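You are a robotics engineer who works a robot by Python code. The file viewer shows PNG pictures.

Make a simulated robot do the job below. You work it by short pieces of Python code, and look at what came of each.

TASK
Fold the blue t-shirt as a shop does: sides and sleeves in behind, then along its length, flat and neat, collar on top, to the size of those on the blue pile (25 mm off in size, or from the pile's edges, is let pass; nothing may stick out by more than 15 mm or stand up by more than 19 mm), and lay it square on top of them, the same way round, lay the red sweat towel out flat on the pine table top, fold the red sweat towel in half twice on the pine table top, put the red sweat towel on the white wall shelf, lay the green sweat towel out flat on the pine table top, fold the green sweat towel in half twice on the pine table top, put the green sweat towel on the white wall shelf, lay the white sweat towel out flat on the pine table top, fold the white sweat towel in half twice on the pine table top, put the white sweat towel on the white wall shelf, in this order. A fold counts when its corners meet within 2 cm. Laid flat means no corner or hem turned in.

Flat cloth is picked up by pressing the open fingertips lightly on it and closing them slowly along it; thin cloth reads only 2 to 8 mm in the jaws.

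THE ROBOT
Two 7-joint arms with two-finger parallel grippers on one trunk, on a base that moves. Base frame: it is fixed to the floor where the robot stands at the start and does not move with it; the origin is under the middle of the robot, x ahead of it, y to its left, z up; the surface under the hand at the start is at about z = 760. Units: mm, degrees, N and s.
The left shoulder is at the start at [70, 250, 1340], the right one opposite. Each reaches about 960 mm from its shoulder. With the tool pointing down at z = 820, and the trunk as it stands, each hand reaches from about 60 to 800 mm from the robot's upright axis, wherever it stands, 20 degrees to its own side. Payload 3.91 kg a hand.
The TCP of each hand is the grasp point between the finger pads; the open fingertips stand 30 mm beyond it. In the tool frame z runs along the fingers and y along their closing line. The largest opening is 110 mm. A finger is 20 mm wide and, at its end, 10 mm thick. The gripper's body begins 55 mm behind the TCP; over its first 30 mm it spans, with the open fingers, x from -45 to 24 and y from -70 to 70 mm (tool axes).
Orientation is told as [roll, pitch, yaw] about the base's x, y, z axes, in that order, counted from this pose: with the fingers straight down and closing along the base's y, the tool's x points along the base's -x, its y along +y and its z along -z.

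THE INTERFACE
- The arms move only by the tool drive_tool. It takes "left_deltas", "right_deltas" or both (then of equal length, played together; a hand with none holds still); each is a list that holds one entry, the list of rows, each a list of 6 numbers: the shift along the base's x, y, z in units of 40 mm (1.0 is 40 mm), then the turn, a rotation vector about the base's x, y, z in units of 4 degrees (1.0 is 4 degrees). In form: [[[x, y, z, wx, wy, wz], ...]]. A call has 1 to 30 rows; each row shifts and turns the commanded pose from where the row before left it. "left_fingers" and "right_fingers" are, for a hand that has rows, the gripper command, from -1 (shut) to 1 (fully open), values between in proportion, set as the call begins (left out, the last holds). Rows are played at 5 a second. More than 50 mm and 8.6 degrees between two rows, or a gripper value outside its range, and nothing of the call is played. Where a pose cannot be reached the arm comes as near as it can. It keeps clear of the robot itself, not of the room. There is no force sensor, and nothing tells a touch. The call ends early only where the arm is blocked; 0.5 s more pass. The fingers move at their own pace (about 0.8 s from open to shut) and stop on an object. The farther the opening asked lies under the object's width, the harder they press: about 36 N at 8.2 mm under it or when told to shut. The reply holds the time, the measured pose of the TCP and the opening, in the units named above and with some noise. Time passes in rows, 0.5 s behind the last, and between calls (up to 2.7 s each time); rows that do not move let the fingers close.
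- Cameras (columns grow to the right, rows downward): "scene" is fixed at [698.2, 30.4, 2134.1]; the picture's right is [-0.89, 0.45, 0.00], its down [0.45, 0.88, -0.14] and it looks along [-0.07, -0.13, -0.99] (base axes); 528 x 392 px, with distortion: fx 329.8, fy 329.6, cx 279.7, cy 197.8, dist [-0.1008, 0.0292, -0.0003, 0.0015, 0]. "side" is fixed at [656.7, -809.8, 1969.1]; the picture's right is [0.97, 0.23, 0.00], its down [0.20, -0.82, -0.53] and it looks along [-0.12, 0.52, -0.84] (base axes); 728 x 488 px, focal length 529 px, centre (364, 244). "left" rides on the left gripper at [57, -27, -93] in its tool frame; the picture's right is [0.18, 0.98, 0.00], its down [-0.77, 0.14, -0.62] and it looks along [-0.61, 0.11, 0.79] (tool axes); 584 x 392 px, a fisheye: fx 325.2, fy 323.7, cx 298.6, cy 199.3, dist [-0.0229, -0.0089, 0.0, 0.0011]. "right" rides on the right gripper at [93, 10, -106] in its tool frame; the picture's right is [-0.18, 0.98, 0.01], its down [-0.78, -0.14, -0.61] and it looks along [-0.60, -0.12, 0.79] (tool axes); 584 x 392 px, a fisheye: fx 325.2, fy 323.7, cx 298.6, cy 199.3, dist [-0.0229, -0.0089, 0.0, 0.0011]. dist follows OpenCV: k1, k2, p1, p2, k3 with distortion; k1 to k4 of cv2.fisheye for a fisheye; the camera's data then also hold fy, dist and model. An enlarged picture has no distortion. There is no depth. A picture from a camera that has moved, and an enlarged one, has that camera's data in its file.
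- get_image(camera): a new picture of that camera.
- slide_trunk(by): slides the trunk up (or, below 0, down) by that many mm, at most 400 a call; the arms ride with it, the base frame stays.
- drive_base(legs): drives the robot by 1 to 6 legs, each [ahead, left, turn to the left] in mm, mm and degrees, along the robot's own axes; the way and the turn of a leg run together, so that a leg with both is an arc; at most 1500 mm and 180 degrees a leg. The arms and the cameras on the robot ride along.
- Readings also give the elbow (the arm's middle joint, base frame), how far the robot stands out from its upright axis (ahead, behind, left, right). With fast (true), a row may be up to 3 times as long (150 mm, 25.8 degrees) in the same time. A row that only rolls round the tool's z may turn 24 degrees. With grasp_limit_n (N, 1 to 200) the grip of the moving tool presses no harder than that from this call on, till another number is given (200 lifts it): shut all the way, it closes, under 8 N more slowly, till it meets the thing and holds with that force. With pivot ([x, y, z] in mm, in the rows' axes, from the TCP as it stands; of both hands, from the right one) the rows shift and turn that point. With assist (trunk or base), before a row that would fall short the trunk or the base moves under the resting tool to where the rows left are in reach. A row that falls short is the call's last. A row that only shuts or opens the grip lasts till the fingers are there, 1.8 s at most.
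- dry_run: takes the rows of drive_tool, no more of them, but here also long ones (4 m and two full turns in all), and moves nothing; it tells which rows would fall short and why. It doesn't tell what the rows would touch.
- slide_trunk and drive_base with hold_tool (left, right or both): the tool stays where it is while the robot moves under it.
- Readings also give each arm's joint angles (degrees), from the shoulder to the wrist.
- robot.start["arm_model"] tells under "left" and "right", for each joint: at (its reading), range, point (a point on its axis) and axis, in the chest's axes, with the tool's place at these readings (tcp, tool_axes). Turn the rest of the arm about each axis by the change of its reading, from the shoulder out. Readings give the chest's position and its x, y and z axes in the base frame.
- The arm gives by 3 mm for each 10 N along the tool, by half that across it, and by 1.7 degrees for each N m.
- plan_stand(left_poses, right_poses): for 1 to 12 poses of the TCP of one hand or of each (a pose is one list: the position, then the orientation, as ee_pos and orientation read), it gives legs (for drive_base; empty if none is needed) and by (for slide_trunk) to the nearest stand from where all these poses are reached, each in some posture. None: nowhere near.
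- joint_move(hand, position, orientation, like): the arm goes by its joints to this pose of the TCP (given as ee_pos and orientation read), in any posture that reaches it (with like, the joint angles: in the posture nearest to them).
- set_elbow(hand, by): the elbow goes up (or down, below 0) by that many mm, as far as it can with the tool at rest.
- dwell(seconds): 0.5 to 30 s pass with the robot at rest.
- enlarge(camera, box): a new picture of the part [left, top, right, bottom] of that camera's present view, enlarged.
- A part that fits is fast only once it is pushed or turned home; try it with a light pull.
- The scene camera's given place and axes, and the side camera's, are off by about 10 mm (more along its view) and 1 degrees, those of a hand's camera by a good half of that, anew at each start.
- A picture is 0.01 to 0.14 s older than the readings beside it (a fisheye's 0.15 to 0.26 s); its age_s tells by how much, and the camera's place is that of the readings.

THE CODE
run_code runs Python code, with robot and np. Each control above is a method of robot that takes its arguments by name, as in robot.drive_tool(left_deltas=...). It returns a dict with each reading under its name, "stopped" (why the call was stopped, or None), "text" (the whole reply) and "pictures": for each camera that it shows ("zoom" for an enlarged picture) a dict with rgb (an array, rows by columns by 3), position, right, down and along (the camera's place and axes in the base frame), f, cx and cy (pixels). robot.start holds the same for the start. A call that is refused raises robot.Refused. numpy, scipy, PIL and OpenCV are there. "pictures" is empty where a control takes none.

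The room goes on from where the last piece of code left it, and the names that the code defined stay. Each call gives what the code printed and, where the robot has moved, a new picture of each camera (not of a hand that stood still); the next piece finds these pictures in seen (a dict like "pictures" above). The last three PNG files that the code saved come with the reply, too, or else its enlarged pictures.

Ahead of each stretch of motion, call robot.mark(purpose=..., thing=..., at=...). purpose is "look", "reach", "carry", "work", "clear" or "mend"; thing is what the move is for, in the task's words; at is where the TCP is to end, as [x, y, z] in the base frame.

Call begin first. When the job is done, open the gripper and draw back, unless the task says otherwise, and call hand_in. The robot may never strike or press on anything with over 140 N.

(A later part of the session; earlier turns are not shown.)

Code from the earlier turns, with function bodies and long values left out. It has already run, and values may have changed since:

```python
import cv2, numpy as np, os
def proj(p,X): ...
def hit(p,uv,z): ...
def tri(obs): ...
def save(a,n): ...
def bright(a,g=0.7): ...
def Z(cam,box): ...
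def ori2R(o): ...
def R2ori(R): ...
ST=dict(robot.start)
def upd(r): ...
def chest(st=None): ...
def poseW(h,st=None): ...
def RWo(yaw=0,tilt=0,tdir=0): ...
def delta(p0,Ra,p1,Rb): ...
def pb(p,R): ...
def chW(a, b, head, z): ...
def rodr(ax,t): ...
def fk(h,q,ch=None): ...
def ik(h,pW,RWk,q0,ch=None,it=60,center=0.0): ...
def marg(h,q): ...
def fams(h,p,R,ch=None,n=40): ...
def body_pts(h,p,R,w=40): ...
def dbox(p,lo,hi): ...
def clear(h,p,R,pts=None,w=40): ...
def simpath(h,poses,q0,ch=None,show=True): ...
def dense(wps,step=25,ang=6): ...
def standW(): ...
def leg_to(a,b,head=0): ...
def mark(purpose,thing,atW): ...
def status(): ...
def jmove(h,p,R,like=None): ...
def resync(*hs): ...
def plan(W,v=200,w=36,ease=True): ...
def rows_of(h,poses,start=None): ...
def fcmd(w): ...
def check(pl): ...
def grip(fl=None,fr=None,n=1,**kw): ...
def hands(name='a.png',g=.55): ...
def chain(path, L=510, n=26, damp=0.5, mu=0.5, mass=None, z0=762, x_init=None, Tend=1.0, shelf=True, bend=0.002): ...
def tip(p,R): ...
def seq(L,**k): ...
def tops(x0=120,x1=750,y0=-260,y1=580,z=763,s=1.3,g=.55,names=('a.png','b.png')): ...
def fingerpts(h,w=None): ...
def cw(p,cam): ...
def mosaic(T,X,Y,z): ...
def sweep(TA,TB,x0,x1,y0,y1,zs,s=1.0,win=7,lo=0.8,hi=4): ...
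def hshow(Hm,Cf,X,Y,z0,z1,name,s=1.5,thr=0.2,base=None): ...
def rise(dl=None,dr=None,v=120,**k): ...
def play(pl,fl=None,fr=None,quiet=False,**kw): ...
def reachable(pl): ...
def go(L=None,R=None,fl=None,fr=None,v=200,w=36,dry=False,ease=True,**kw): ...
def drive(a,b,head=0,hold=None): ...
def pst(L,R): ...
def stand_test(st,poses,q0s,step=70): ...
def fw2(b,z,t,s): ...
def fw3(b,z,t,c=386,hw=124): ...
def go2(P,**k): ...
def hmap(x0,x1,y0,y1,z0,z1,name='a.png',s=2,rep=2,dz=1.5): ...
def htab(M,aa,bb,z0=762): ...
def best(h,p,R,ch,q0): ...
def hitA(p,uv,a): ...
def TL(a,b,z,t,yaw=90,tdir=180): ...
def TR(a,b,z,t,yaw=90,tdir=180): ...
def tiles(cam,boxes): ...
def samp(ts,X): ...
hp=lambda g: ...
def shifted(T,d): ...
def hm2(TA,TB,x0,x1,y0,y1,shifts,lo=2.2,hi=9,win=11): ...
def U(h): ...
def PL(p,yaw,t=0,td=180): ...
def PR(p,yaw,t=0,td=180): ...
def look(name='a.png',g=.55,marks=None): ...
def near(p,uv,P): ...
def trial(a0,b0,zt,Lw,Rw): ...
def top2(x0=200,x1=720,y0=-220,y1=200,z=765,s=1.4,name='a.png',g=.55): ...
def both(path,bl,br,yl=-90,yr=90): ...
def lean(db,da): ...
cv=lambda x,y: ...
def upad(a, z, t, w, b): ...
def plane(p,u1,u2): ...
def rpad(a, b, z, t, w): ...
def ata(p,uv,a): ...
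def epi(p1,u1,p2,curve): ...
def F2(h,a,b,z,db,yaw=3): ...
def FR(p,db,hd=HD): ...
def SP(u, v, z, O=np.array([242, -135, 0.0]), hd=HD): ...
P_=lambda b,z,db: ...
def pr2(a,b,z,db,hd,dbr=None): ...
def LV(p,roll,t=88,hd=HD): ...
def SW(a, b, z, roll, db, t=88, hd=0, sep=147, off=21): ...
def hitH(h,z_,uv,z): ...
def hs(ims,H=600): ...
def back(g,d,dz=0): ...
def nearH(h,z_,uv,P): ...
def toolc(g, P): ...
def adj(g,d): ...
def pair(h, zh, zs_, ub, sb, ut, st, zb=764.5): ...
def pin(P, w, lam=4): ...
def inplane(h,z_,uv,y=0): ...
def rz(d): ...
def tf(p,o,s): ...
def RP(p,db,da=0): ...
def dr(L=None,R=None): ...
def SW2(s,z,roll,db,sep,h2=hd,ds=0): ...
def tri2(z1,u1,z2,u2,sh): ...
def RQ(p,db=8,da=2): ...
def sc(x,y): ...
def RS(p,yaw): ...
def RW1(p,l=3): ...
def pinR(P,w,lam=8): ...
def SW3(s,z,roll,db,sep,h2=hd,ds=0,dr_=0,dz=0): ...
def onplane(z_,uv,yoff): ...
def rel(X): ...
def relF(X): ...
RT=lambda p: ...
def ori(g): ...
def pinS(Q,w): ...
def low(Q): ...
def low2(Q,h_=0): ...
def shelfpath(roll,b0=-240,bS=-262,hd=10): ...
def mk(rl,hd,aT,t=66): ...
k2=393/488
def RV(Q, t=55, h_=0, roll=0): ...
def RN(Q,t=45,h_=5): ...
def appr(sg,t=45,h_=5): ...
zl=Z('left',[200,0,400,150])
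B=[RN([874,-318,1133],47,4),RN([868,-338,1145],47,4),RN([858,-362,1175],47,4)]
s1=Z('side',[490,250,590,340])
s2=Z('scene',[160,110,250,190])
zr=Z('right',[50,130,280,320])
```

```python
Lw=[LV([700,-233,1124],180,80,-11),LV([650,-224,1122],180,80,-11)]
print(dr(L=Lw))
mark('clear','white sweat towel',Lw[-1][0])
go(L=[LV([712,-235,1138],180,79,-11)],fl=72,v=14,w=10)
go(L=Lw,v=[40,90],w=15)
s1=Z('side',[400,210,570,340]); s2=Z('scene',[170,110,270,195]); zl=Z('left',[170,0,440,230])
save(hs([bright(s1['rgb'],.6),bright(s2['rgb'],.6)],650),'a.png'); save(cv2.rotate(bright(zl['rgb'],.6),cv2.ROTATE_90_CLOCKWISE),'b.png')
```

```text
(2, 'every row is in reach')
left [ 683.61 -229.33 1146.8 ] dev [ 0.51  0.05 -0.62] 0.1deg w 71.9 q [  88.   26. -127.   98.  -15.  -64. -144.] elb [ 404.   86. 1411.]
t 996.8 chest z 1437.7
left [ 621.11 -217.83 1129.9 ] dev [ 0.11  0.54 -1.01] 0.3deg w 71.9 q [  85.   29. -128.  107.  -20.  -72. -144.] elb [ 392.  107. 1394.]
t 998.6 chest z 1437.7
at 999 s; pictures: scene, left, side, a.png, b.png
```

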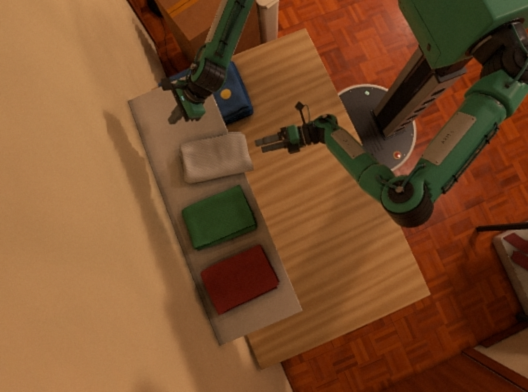

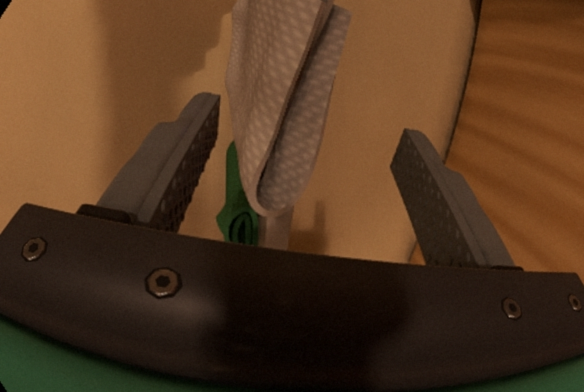

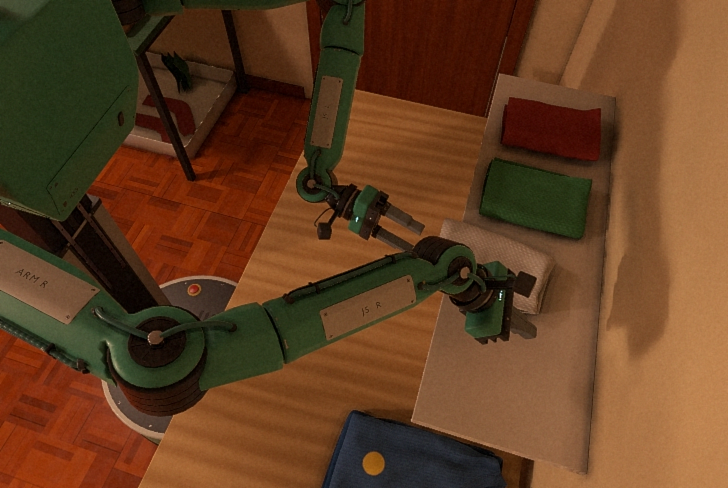

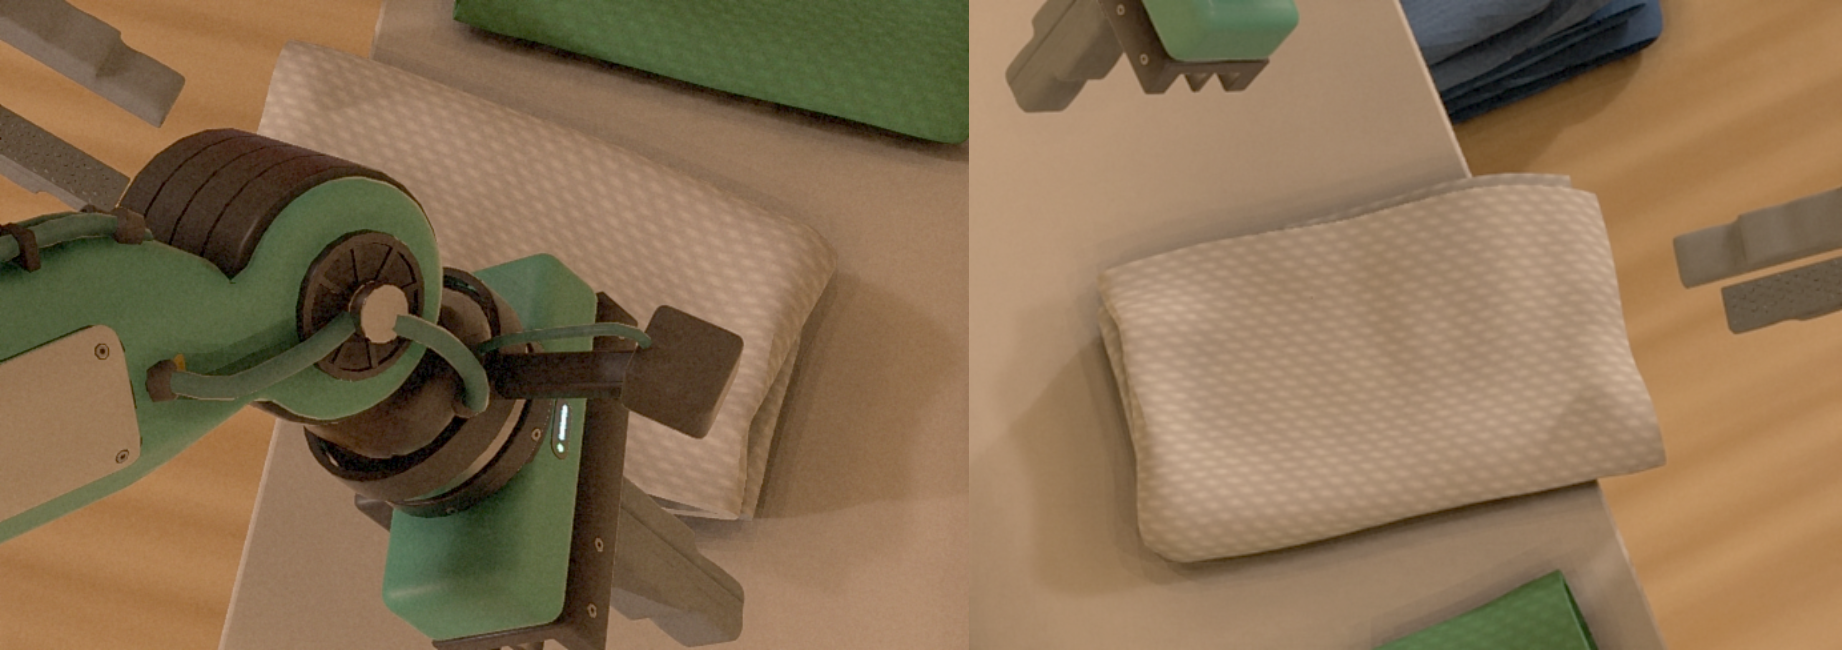

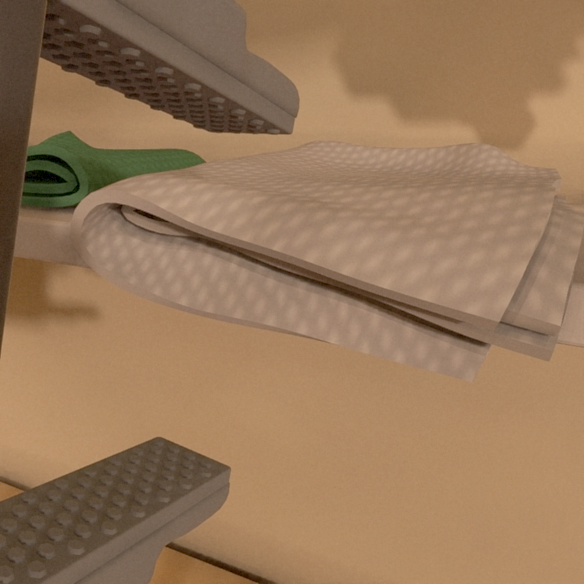

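```python
def RQ(Q,t=46,h_=6):
    R_=RWo(180+h_,t,180+h_); return tip(np.array(Q,float)+10*R_[:,0],R_)
B=[RQ([820,-300,1182],46,5),RQ([783,-234,1152],46,6)]
print(dr(R=B+[RQ([783,-234,1128],46,6),RQ([846,-245,1128],46,15)]))
mark('reach','white sweat towel',RQ([783,-234,1132],46,6)[0])
go(R=B,fr=60,v=[120,90],w=20)
s1=Z('side',[420,200,560,310]); s2=Z('scene',[170,120,250,190]); zl=Z('left',[150,0,330,170])
save(hs([bright(s1['rgb'],.6),bright(s2['rgb'],.6)],650),'a.png'); save(cv2.rotate(bright(zl['rgb'],.6),cv2.ROTATE_90_CLOCKWISE),'b.png')
```

```text
(8, 'every row is in reach')
right [ 766.63 -234.57 1180.3 ] dev [-1.81  0.96  0.27] 0.4deg w 60.4 q [  83.    1.  -98.   62.   43.  -58. -107.] elb [ 435. -562. 1386.]
t 1000.9 chest z 1437.9
at 1001 s; pictures: scene, right, side, a.png, b.png
```

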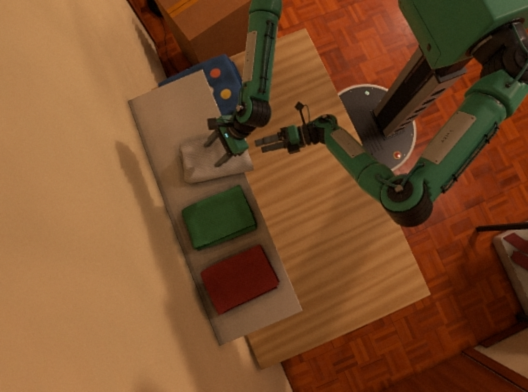

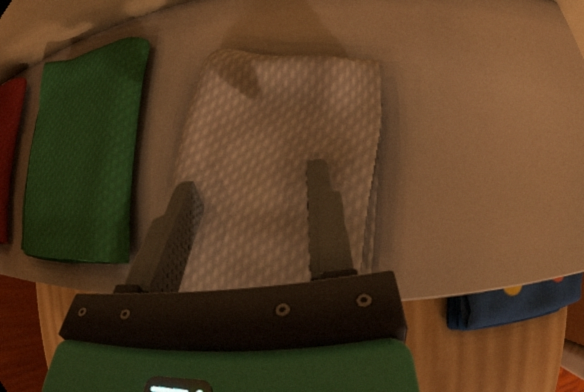

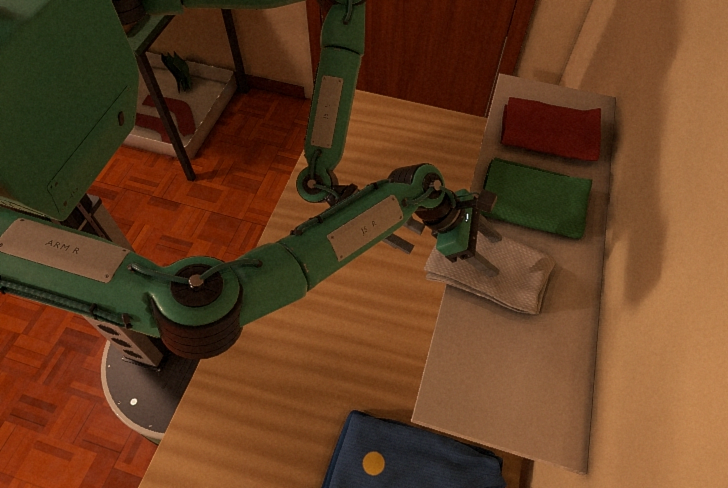

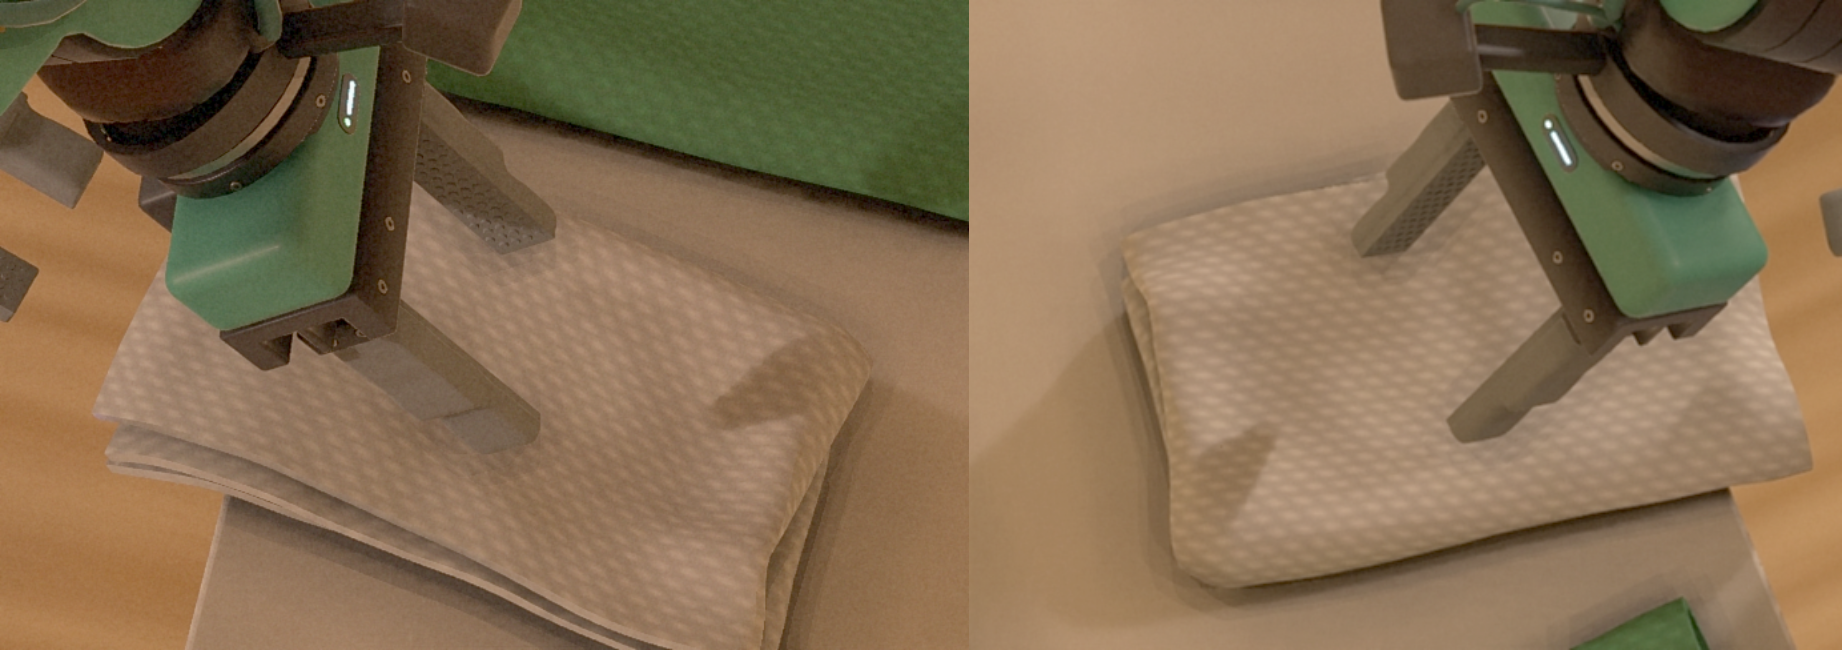

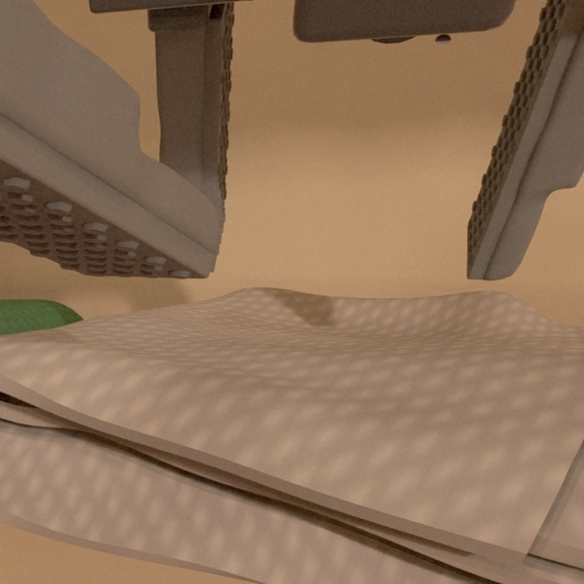

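```python
print(zl['position'],[np.round(ata(zl,(280,100),a),1) for a in(782,788)])
zw=Z('left',[200,0,440,240]); im=bright(zw['rgb'],.55).copy()
for b in(-120,-140,-300,-310,-320,-330):
    for z_,c_ in((1120,(0,255,255)),(1125,(255,0,0))):
        cv2.circle(im,tuple(int(v) for v in proj(zw,[724,b,z_])),2,c_,-1)
save(cv2.rotate(im,cv2.ROTATE_90_CLOCKWISE),'b.png')
print(tri([(s1,np.array([488,454])*488/650),(s2,np.array([1420-969,250])*393/650)]))
pR,RR=poseW('right'); T=pR+30*RR[:,2]; print(T-10*RR[:,0]+35*RR[:,1])
```

```text
[ 535.16 -255.83 1156.55] [array([ 782. , -276.3, 1159.6]), array([ 788. , -276.8, 1159.7])]
(array([ 791.39, -271.55, 1145.08]), [array([-8.4, -1.9]), array([-5.7,  2. ])])
[ 784.83 -267.67 1152.05]
at 1001 s; pictures: b.png
```

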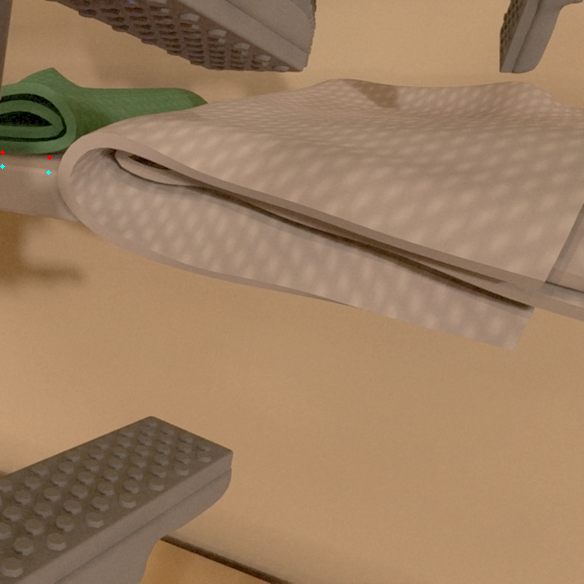

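```python
B=[RQ([783,-234,1128],46,6)]
mark('reach','white sweat towel',B[0][0])
go(R=B,v=40,w=20)
s1=Z('side',[420,200,560,310]); s2=Z('scene',[170,120,250,190]); zl=Z('left',[200,0,360,160])
save(hs([bright(s1['rgb'],.6),bright(s2['rgb'],.6)],650),'a.png'); save(cv2.rotate(bright(zl['rgb'],.6),cv2.ROTATE_90_CLOCKWISE),'b.png')
```

```text
right [ 766.9  -234.15 1158.1 ] dev [-1.54  1.38  2.07] 0.2deg w 60.4 q [  81.    0.  -99.   60.   42.  -56. -106.] elb [ 433. -557. 1373.]
t 1002.2 chest z 1437.8
at 1002 s; pictures: scene, right, side, a.png, b.png
```

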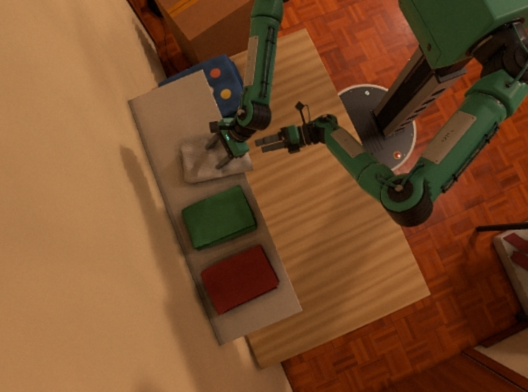

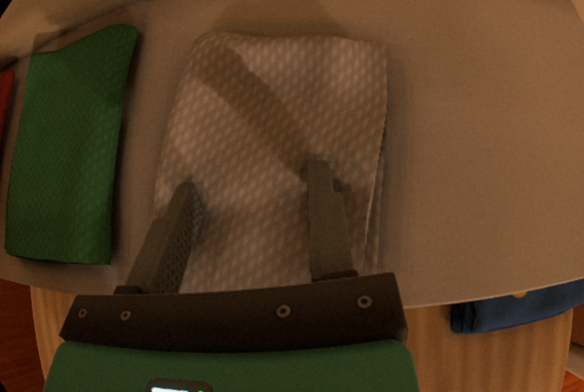

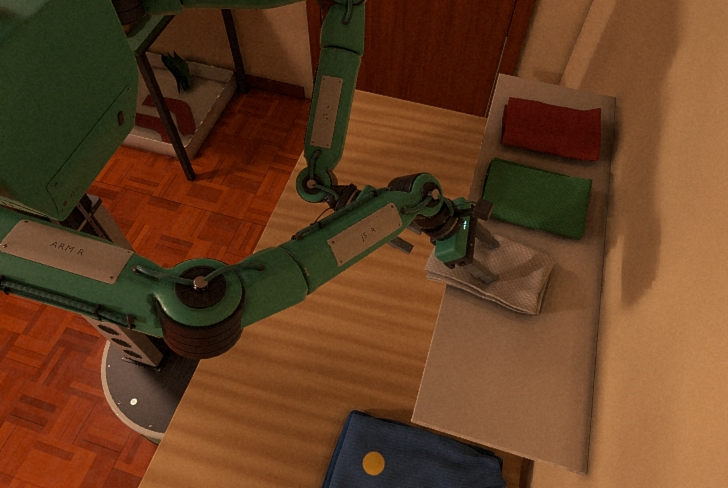

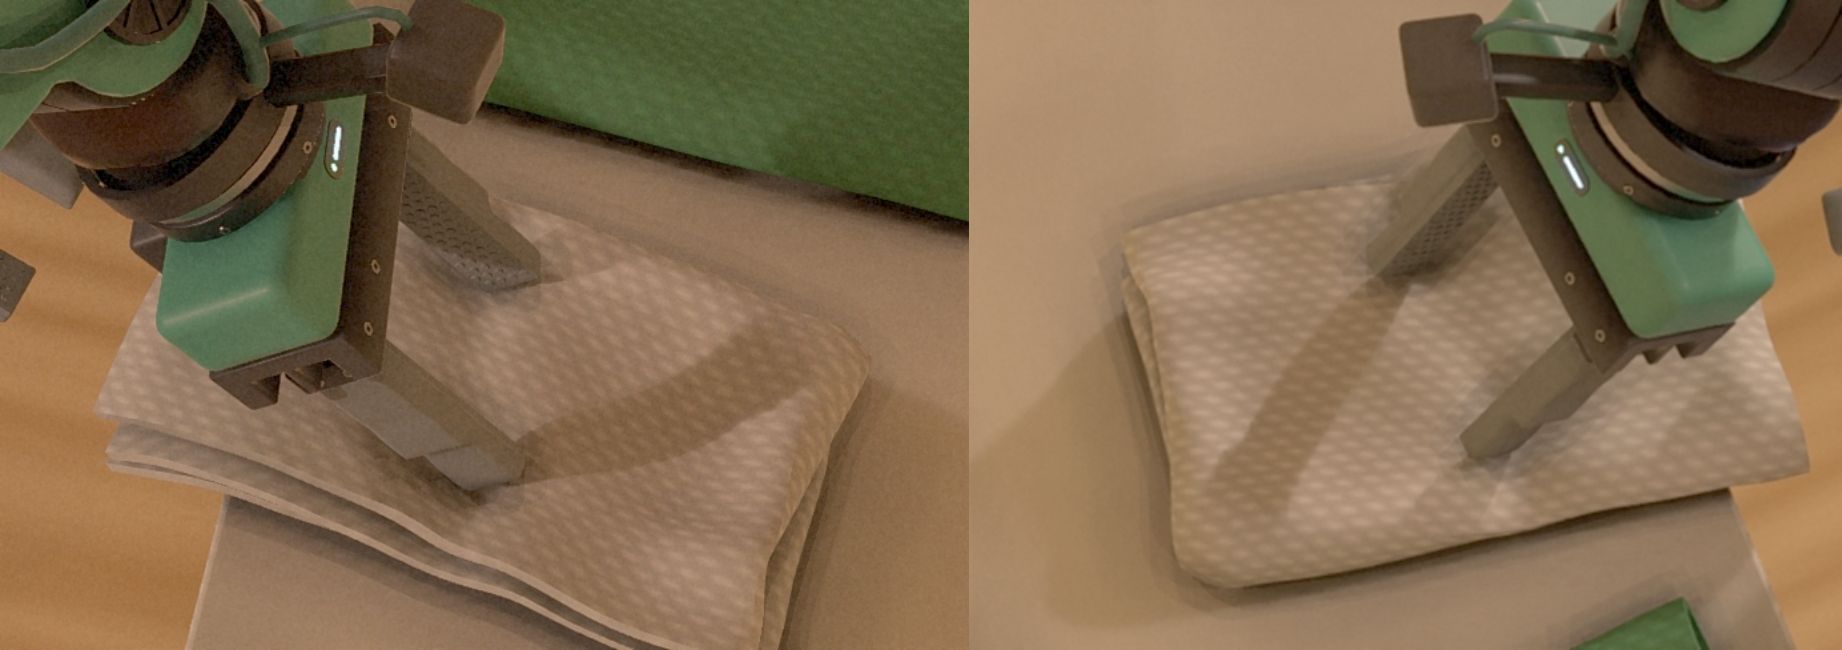

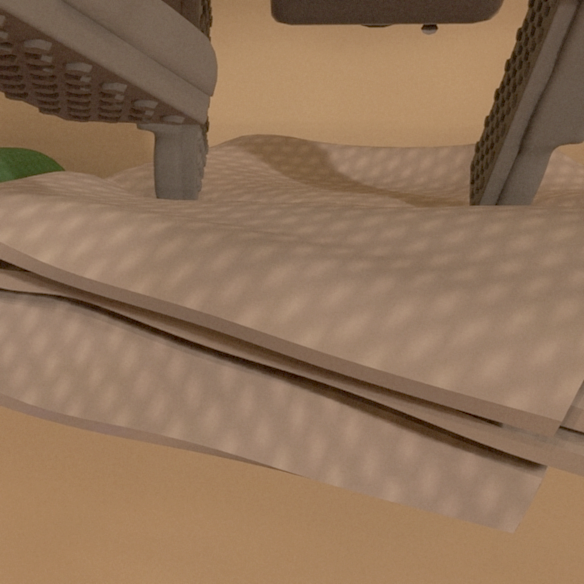

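```python
B=[RQ([815,-239.5,1129],46,10.5),RQ([847,-245,1129],46,15)]
mark('carry','white sweat towel',B[-1][0])
go(R=B,v=40,w=10)
s1=Z('side',[440,200,610,340]); s2=Z('scene',[150,110,250,195]); zl=Z('left',[200,0,400,160])
save(hs([bright(s1['rgb'],.6),bright(s2['rgb'],.6)],650),'a.png'); save(cv2.rotate(bright(zl['rgb'],.6),cv2.ROTATE_90_CLOCKWISE),'b.png')
```

```text
right [ 830.8  -247.17 1158.2 ] dev [-2.06  1.62  1.17] 0.3deg w 60.4 q [  80.   -3.  -96.   43.   53.  -42. -131.] elb [ 430. -535. 1366.]
t 1004.6 chest z 1437.8
at 1005 s; pictures: scene, right, side, a.png, b.png
```

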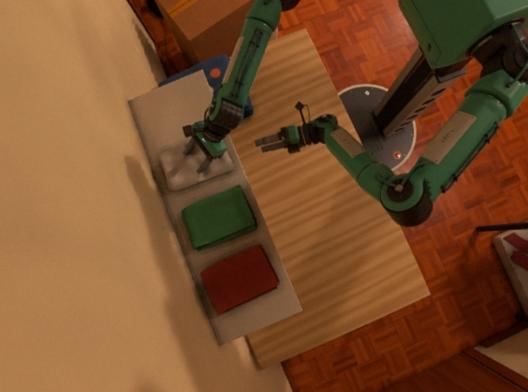

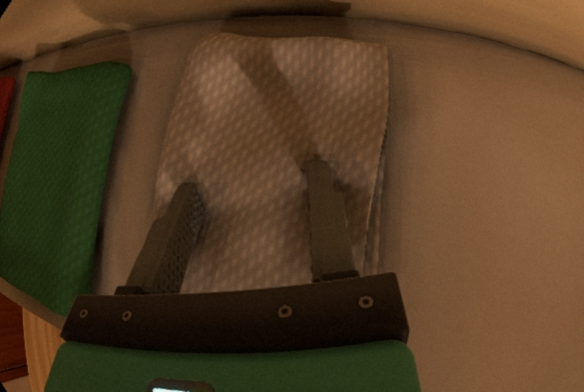

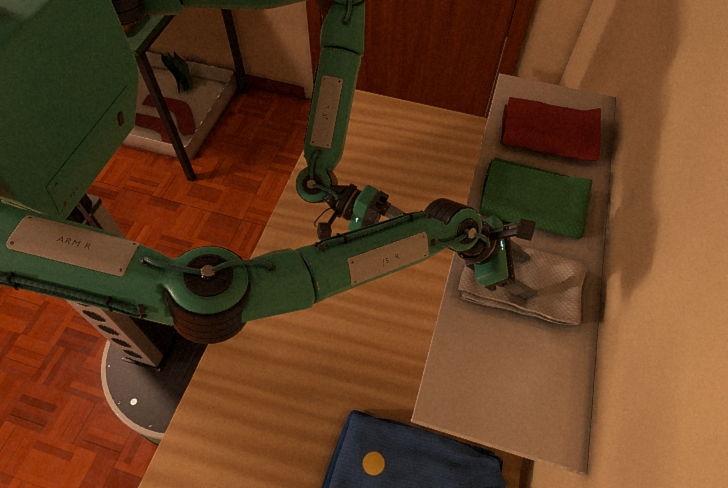

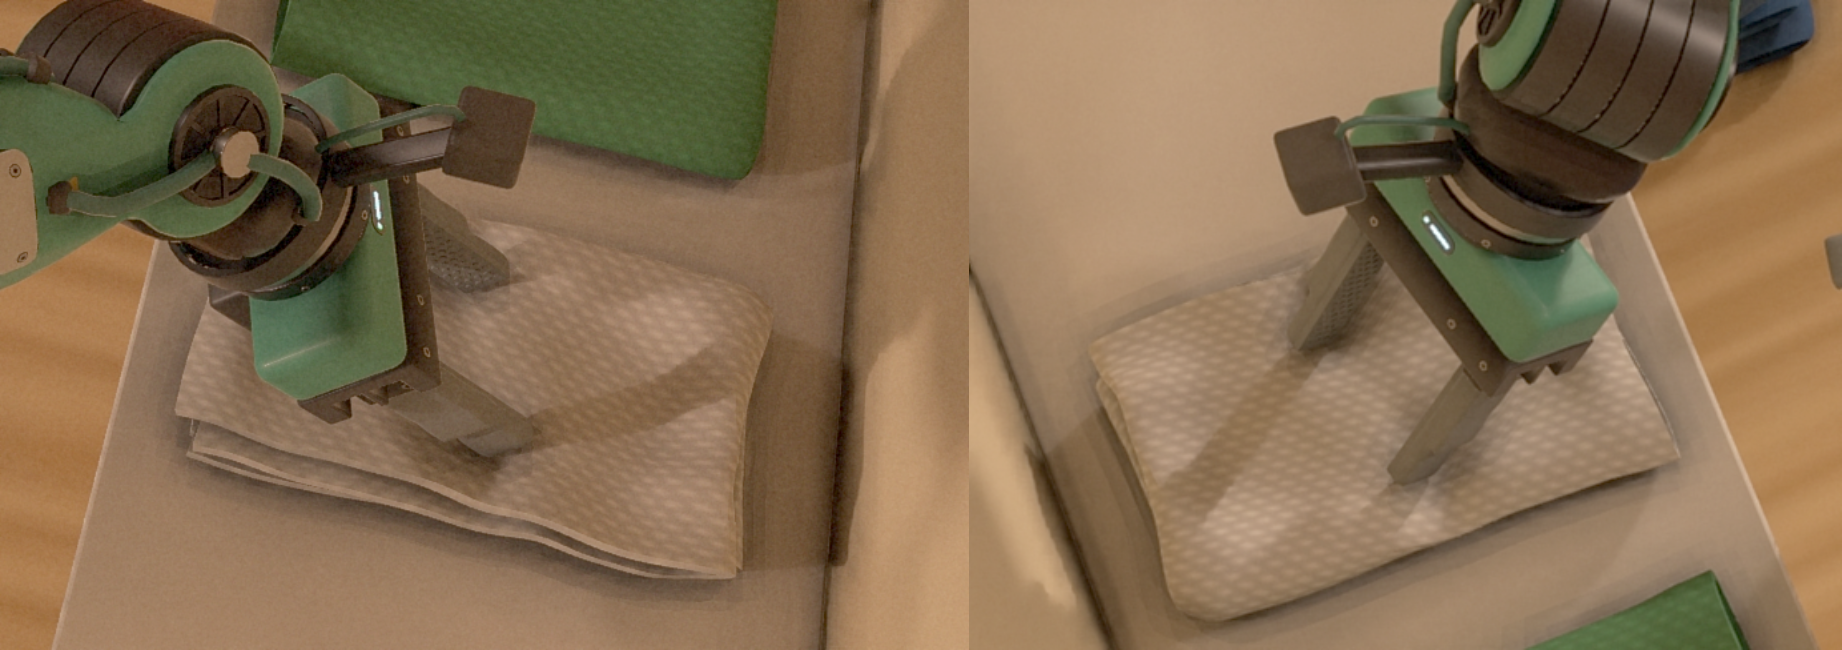

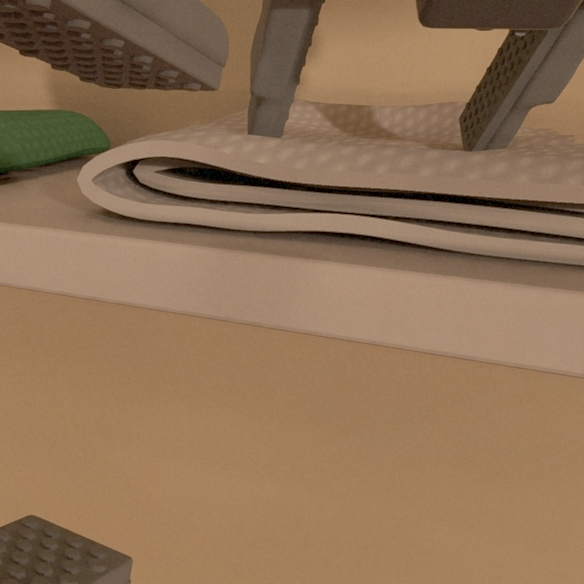

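```python
B=[RQ([846,-245,1150],46,15),RQ([815,-265,1190],46,14),RQ([735,-325,1195],46,12)]
mark('clear','white sweat towel',B[-1][0])
go(R=B,v=[50,110,130],w=20)
robot.dwell(seconds=2)
s1=Z('side',[440,200,610,340]); s2=Z('scene',[150,110,250,195]); zr=Z('right',[100,60,400,290])
save(hs([bright(s1['rgb'],.6),bright(s2['rgb'],.6)],650),'a.png'); save(bright(zr['rgb'],.55),'b.png')
a_,b_=top2(700,1000,-370,-110,z=1132,s=2.4,name='c.png')
```

```text
right [ 719.17 -326.2  1224.3 ] dev [-1.52  1.84  1.27] 0.1deg w 60.4 q [  87.   19.  -97.   86.   44.  -60. -109.] elb [ 422. -687. 1413.]
t 1007.6 chest z 1435.3
at 1010 s; pictures: scene, right, side, a.png, b.png, c.png
```

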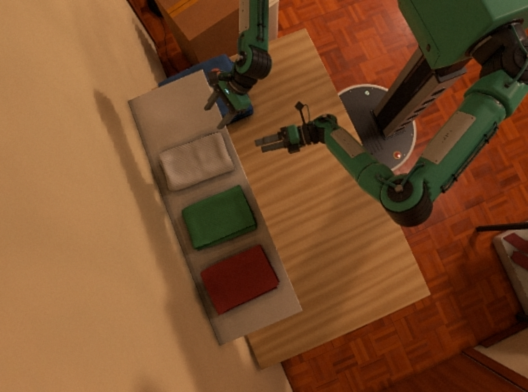

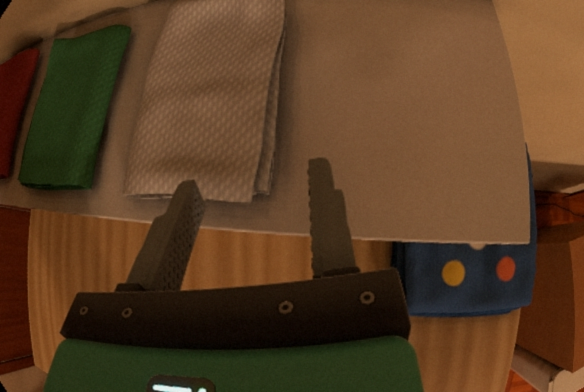

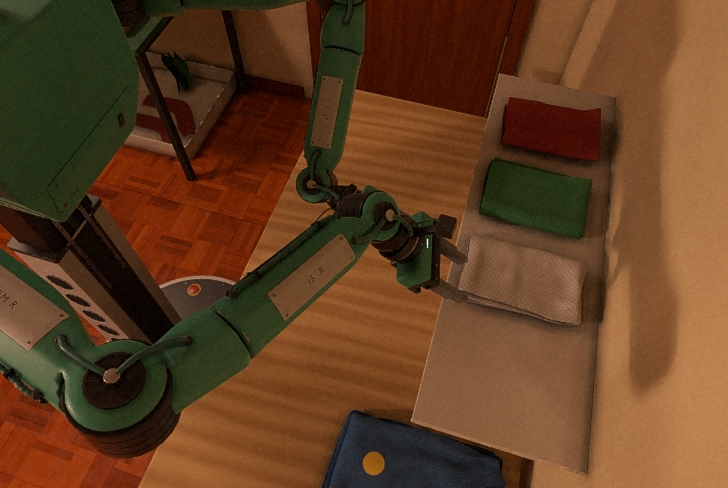

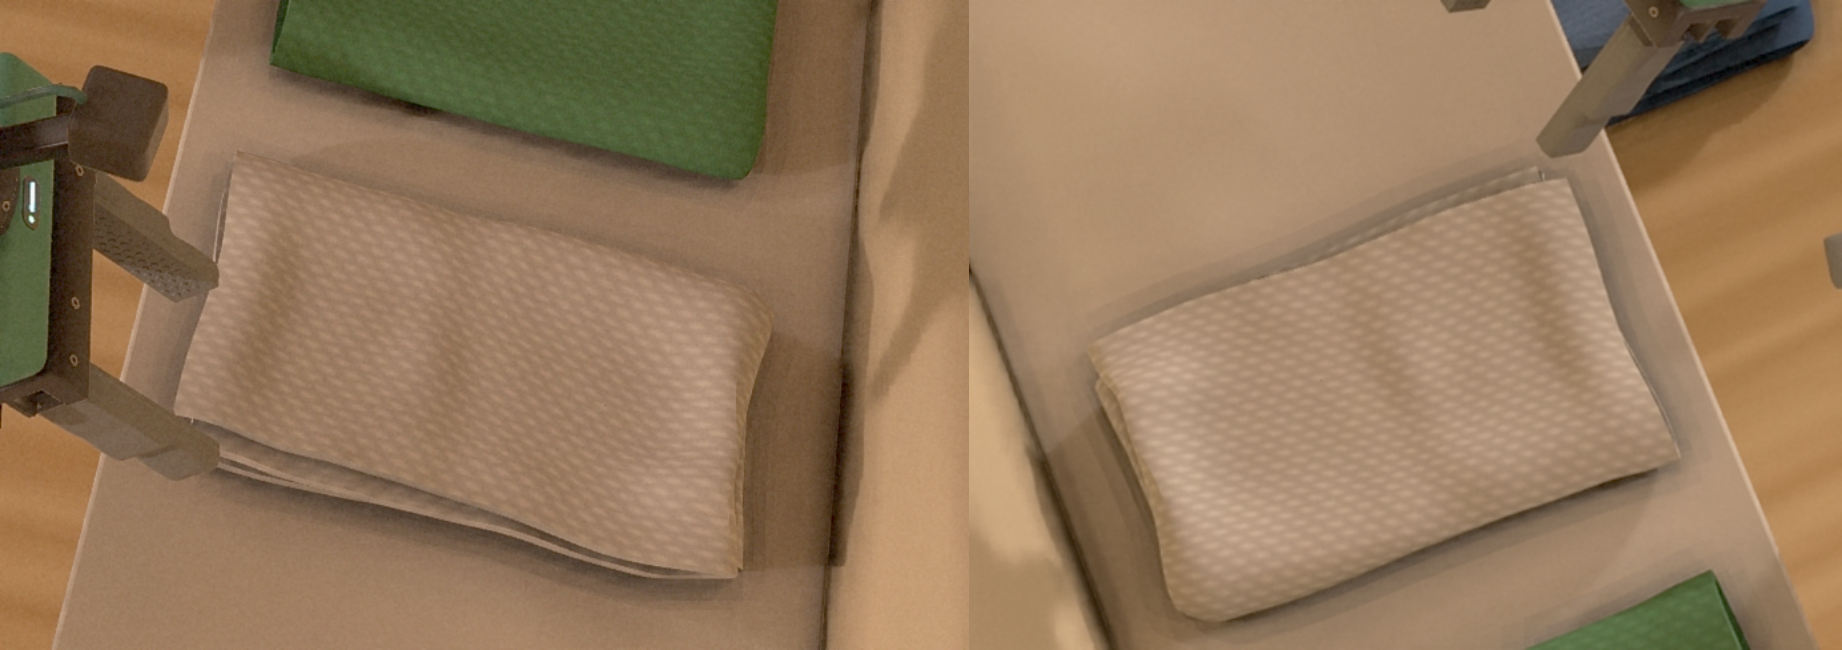

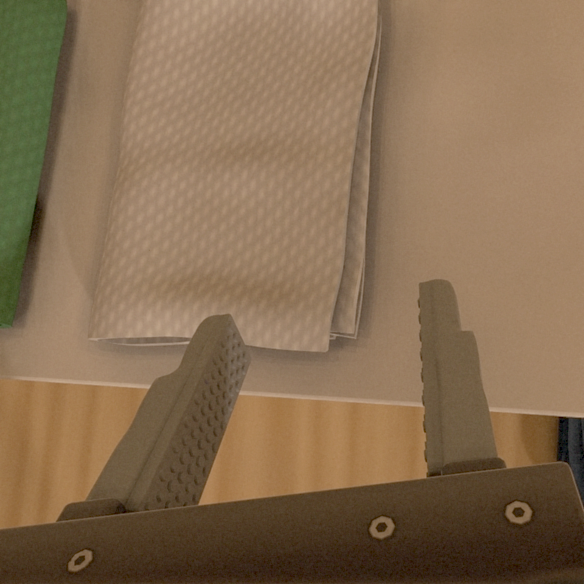

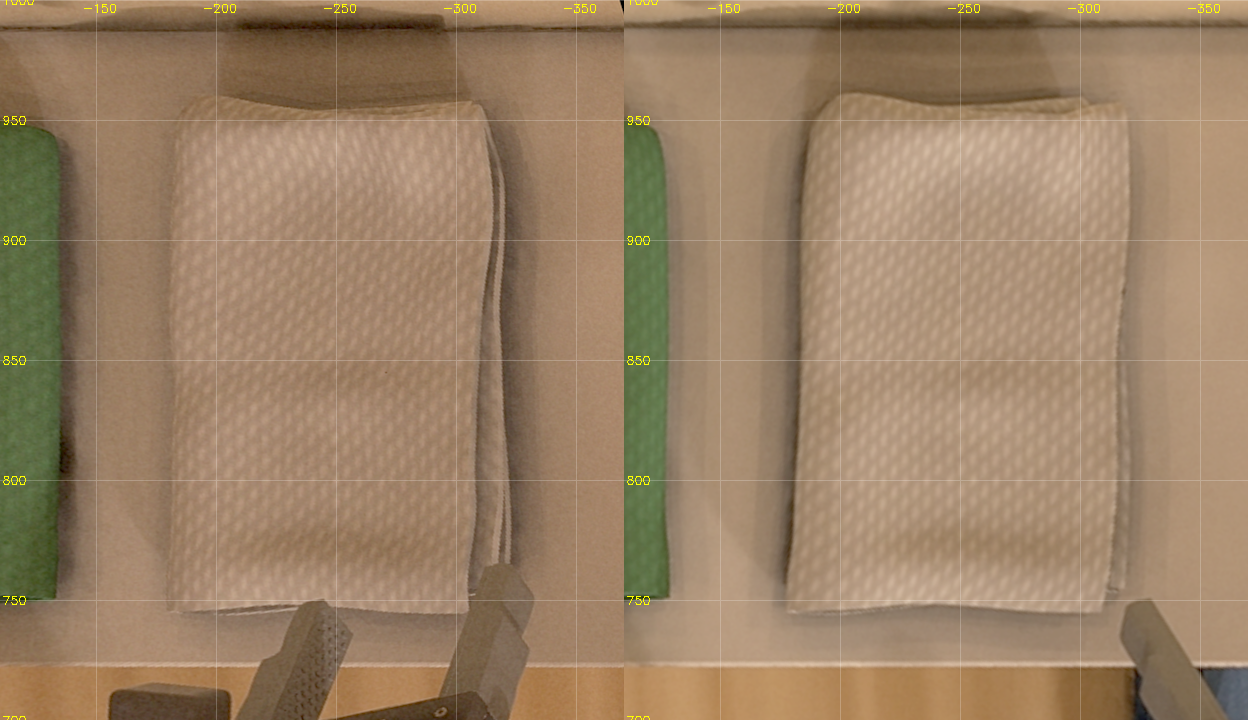

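```python
zr=Z('right',[232,165,292,225]); zl=Z('left',[230,0,330,100]); sc=Z('scene',[212,127,228,141])
print(proj(zl,np.array([750,-315,1130.])),proj(sc,np.array([750,-315,1130.])))
save(np.hstack([bright(zr['rgb'],.55),bright(zl['rgb'],.55)]),'a.png'); save(bright(sc['rgb'],.55),'b.png')
```

```text
[ 301.93 -275.44] [241.38 158.  ]
at 1010 s; pictures: a.png, b.png
```

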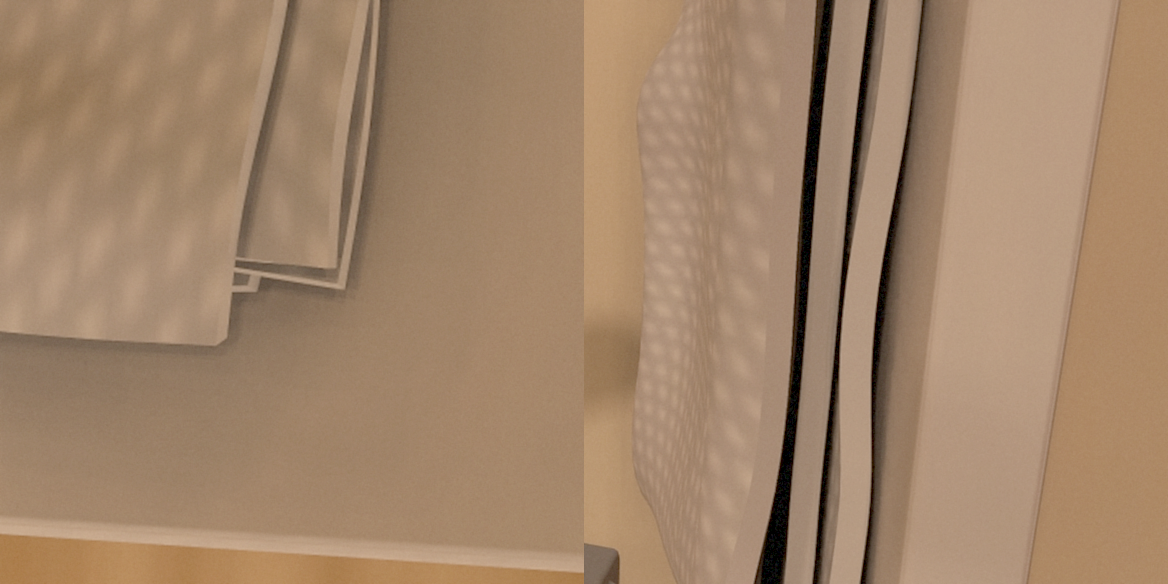

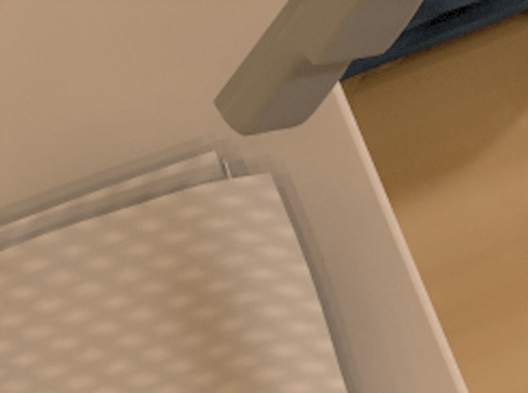

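```python
zl=Z('left',[190,0,390,20]); print(proj(zl,np.array([750,-315,1130.])))
save(cv2.rotate(bright(zl['rgb'],.55),cv2.ROTATE_90_CLOCKWISE),'a.png')
Cs={}
for n,uv,z_ in[('C1',(222,341),1130),('C2',(333,267),1125),('C3',(342,287),1120.5),('C4',(254,290),1116)]:
    Cs[n]=hit(zr,uv,z_); print(n,Cs[n])
import itertools
for a,b in itertools.combinations(Cs,2): d=Cs[a]-Cs[b]; print(a,b,round(np.hypot(*d[:2]),1),round(np.linalg.norm(d),1))
```

```text
[270.85 106.99]
C1 [ 737.06 -298.93 1130.  ]
C2 [ 746.84 -309.59 1125.  ]
C3 [ 745.18 -309.73 1120.5 ]
C4 [ 744.75 -297.98 1116.  ]
C1 C2 14.5 15.3
C1 C3 13.5 16.5
C1 C4 7.8 16.0
C2 C3 1.7 4.8
C2 C4 11.8 14.8
C3 C4 11.8 12.6
at 1010 s; pictures: a.png
```

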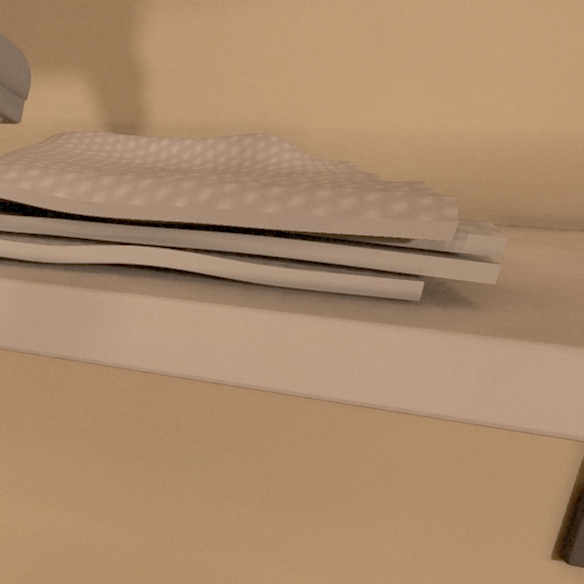

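```python
rot=lambda x,y:(y,583-x)
obs={'C1':((222,341),rot(456,231)),'C2':((333,267),rot(503,243)),'C3':((342,287),rot(498,273)),'C4':((254,290),rot(422,290))}
# shift the left camera so both rays meet at C4
H4=hit(zr,obs['C4'][0],1116); L4=ata(zl,obs['C4'][1],H4[0]+3); q=dict(zl); q['position']=np.array(zl['position'])+H4-L4; print(H4-L4)
for n,(ur,ul) in obs.items():
    Cs[n],e=tri([(zr,ur),(q,ul)]); print(n,Cs[n],e)
for a,b in itertools.combinations(Cs,2): d=Cs[a]-Cs[b]; print(a,b,round(np.hypot(*d[:2]),1),round(np.linalg.norm(d),1))
s5=Z('side',[560,305,596,333]); s6=Z('scene',[152,142,176,166])
save(hs([bright(s5['rgb'],.6),bright(s6['rgb'],.6)],488),'a.png')
```

```text
[-3.    8.54 -9.09]
C1 [ 737.05 -298.97 1129.77] [array([0.9, 0.3]), array([-0.2,  0.6])]
C2 [ 746.67 -309.75 1127.09] [array([-3.1, -1.2]), array([ 0.7, -2.2])]
C3 [ 745.18 -309.68 1121.07] [array([-1.6, -0.6]), array([ 0.4, -1.2])]
C4 [ 744.75 -297.98 1116.  ] [array([0., 0.]), array([0., 0.])]
C1 C2 14.5 14.7
C1 C3 13.4 16.0
C1 C4 7.8 15.8
C2 C3 1.5 6.2
C2 C4 11.9 16.3
C3 C4 11.7 12.8
at 1010 s; pictures: a.png
```

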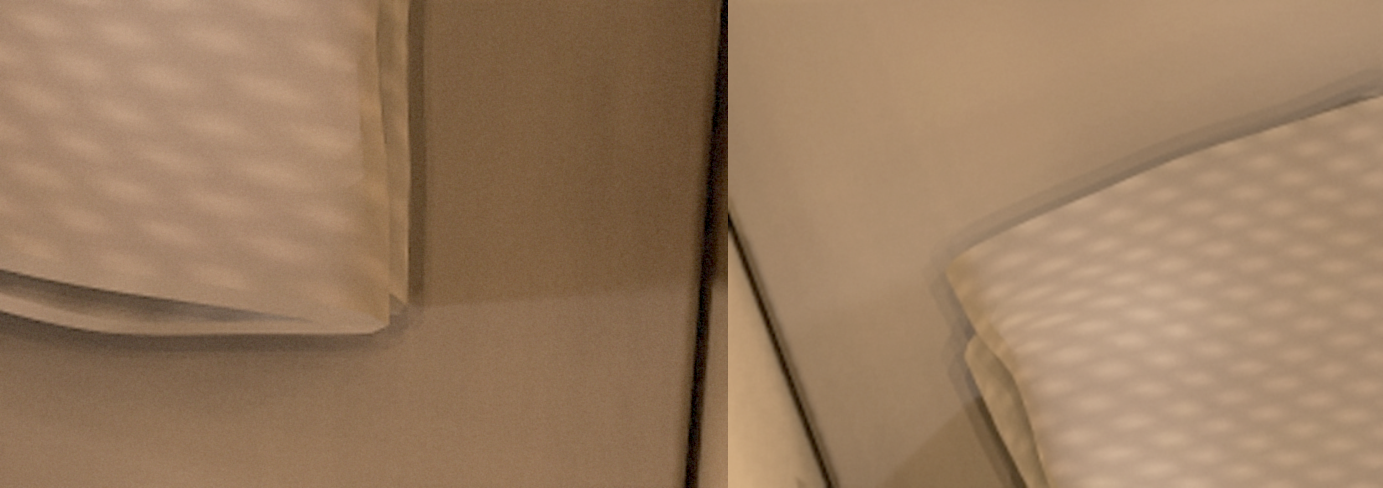

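```python
Ux,e=tri([(s5,(388,325)),(s6,((948-728)*k2,268*k2))]); Lx=hit(s5,(408,303),1126); print(Ux,e,Lx,Ux-Lx)
Rw=[RQ([640,-400,1185],46,8),RQ([480,-500,1120],46,0)]
Lw=[LV([590,-170,1120],175,74,-10),LV([480,-40,1090],160,60,-8)]
print(dr(L=Lw,R=Rw))
o=simpath('left',plan({'left':Lw},200,40)['left'],ST['left_joint angles']); o=simpath('right',plan({'right':Rw},200,40)['right'],ST['right_joint angles'])
```

```text
[ 954.39 -314.01 1140.14] [array([2.9, 0.5]), array([ 1.3, -0.3])] [ 960.12 -303.1  1126.  ] [ -5.73 -10.91  14.14]
(9, 'every row is in reach')
left err 0 margin 11 clear shelf/wall/table [ 84.86 348.14 305.91] q end [  63.68   70.86 -108.25  132.79  -16.86  -56.57 -150.26] elbow [ 171.34  299.16 1362.18]
right err 0 margin 9 clear shelf/wall/table [ 77.62 253.04 393.87] q end [ 64.25  50.01 -92.84 134.57  16.07 -84.15 -89.66] elbow [ 285.41 -866.14 1317.21]
at 1010 s; pictures: scene, side
```

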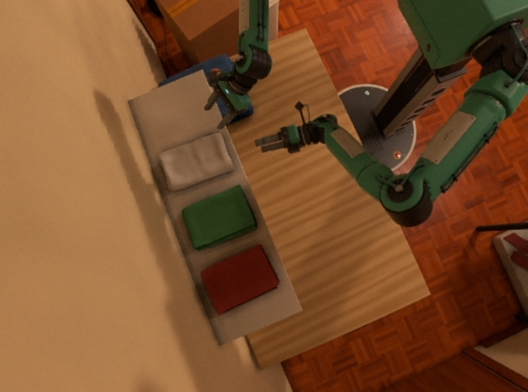

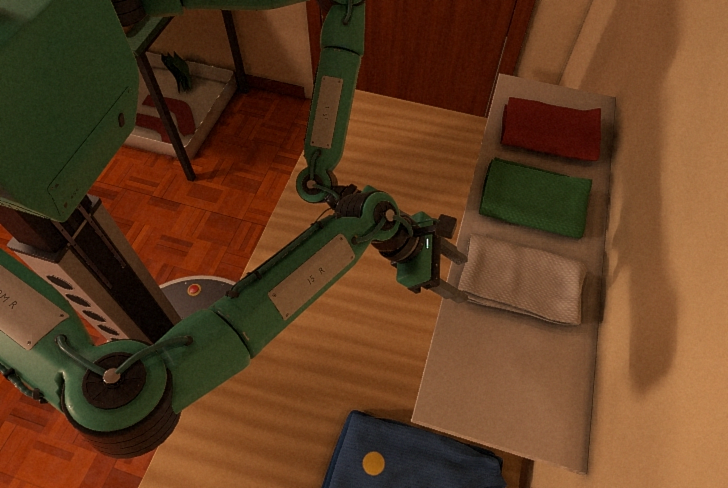

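```python
a_,b_=top2(710,1000,-150,240,z=1130,s=2.2,name='c.png')
g1=Z('scene',[232,240,268,270]); g2=Z('scene',[262,272,292,300]); g3=Z('scene',[180,232,210,258]); g4=Z('scene',[205,296,235,320])
save(np.vstack([np.hstack([bright(x['rgb'],.5) for x in r]) for r in((Z('scene',[242,212,268,236]),g3),(g2,g4))]),'a.png')
```

```text
at 1010 s; pictures: c.png, a.png
```

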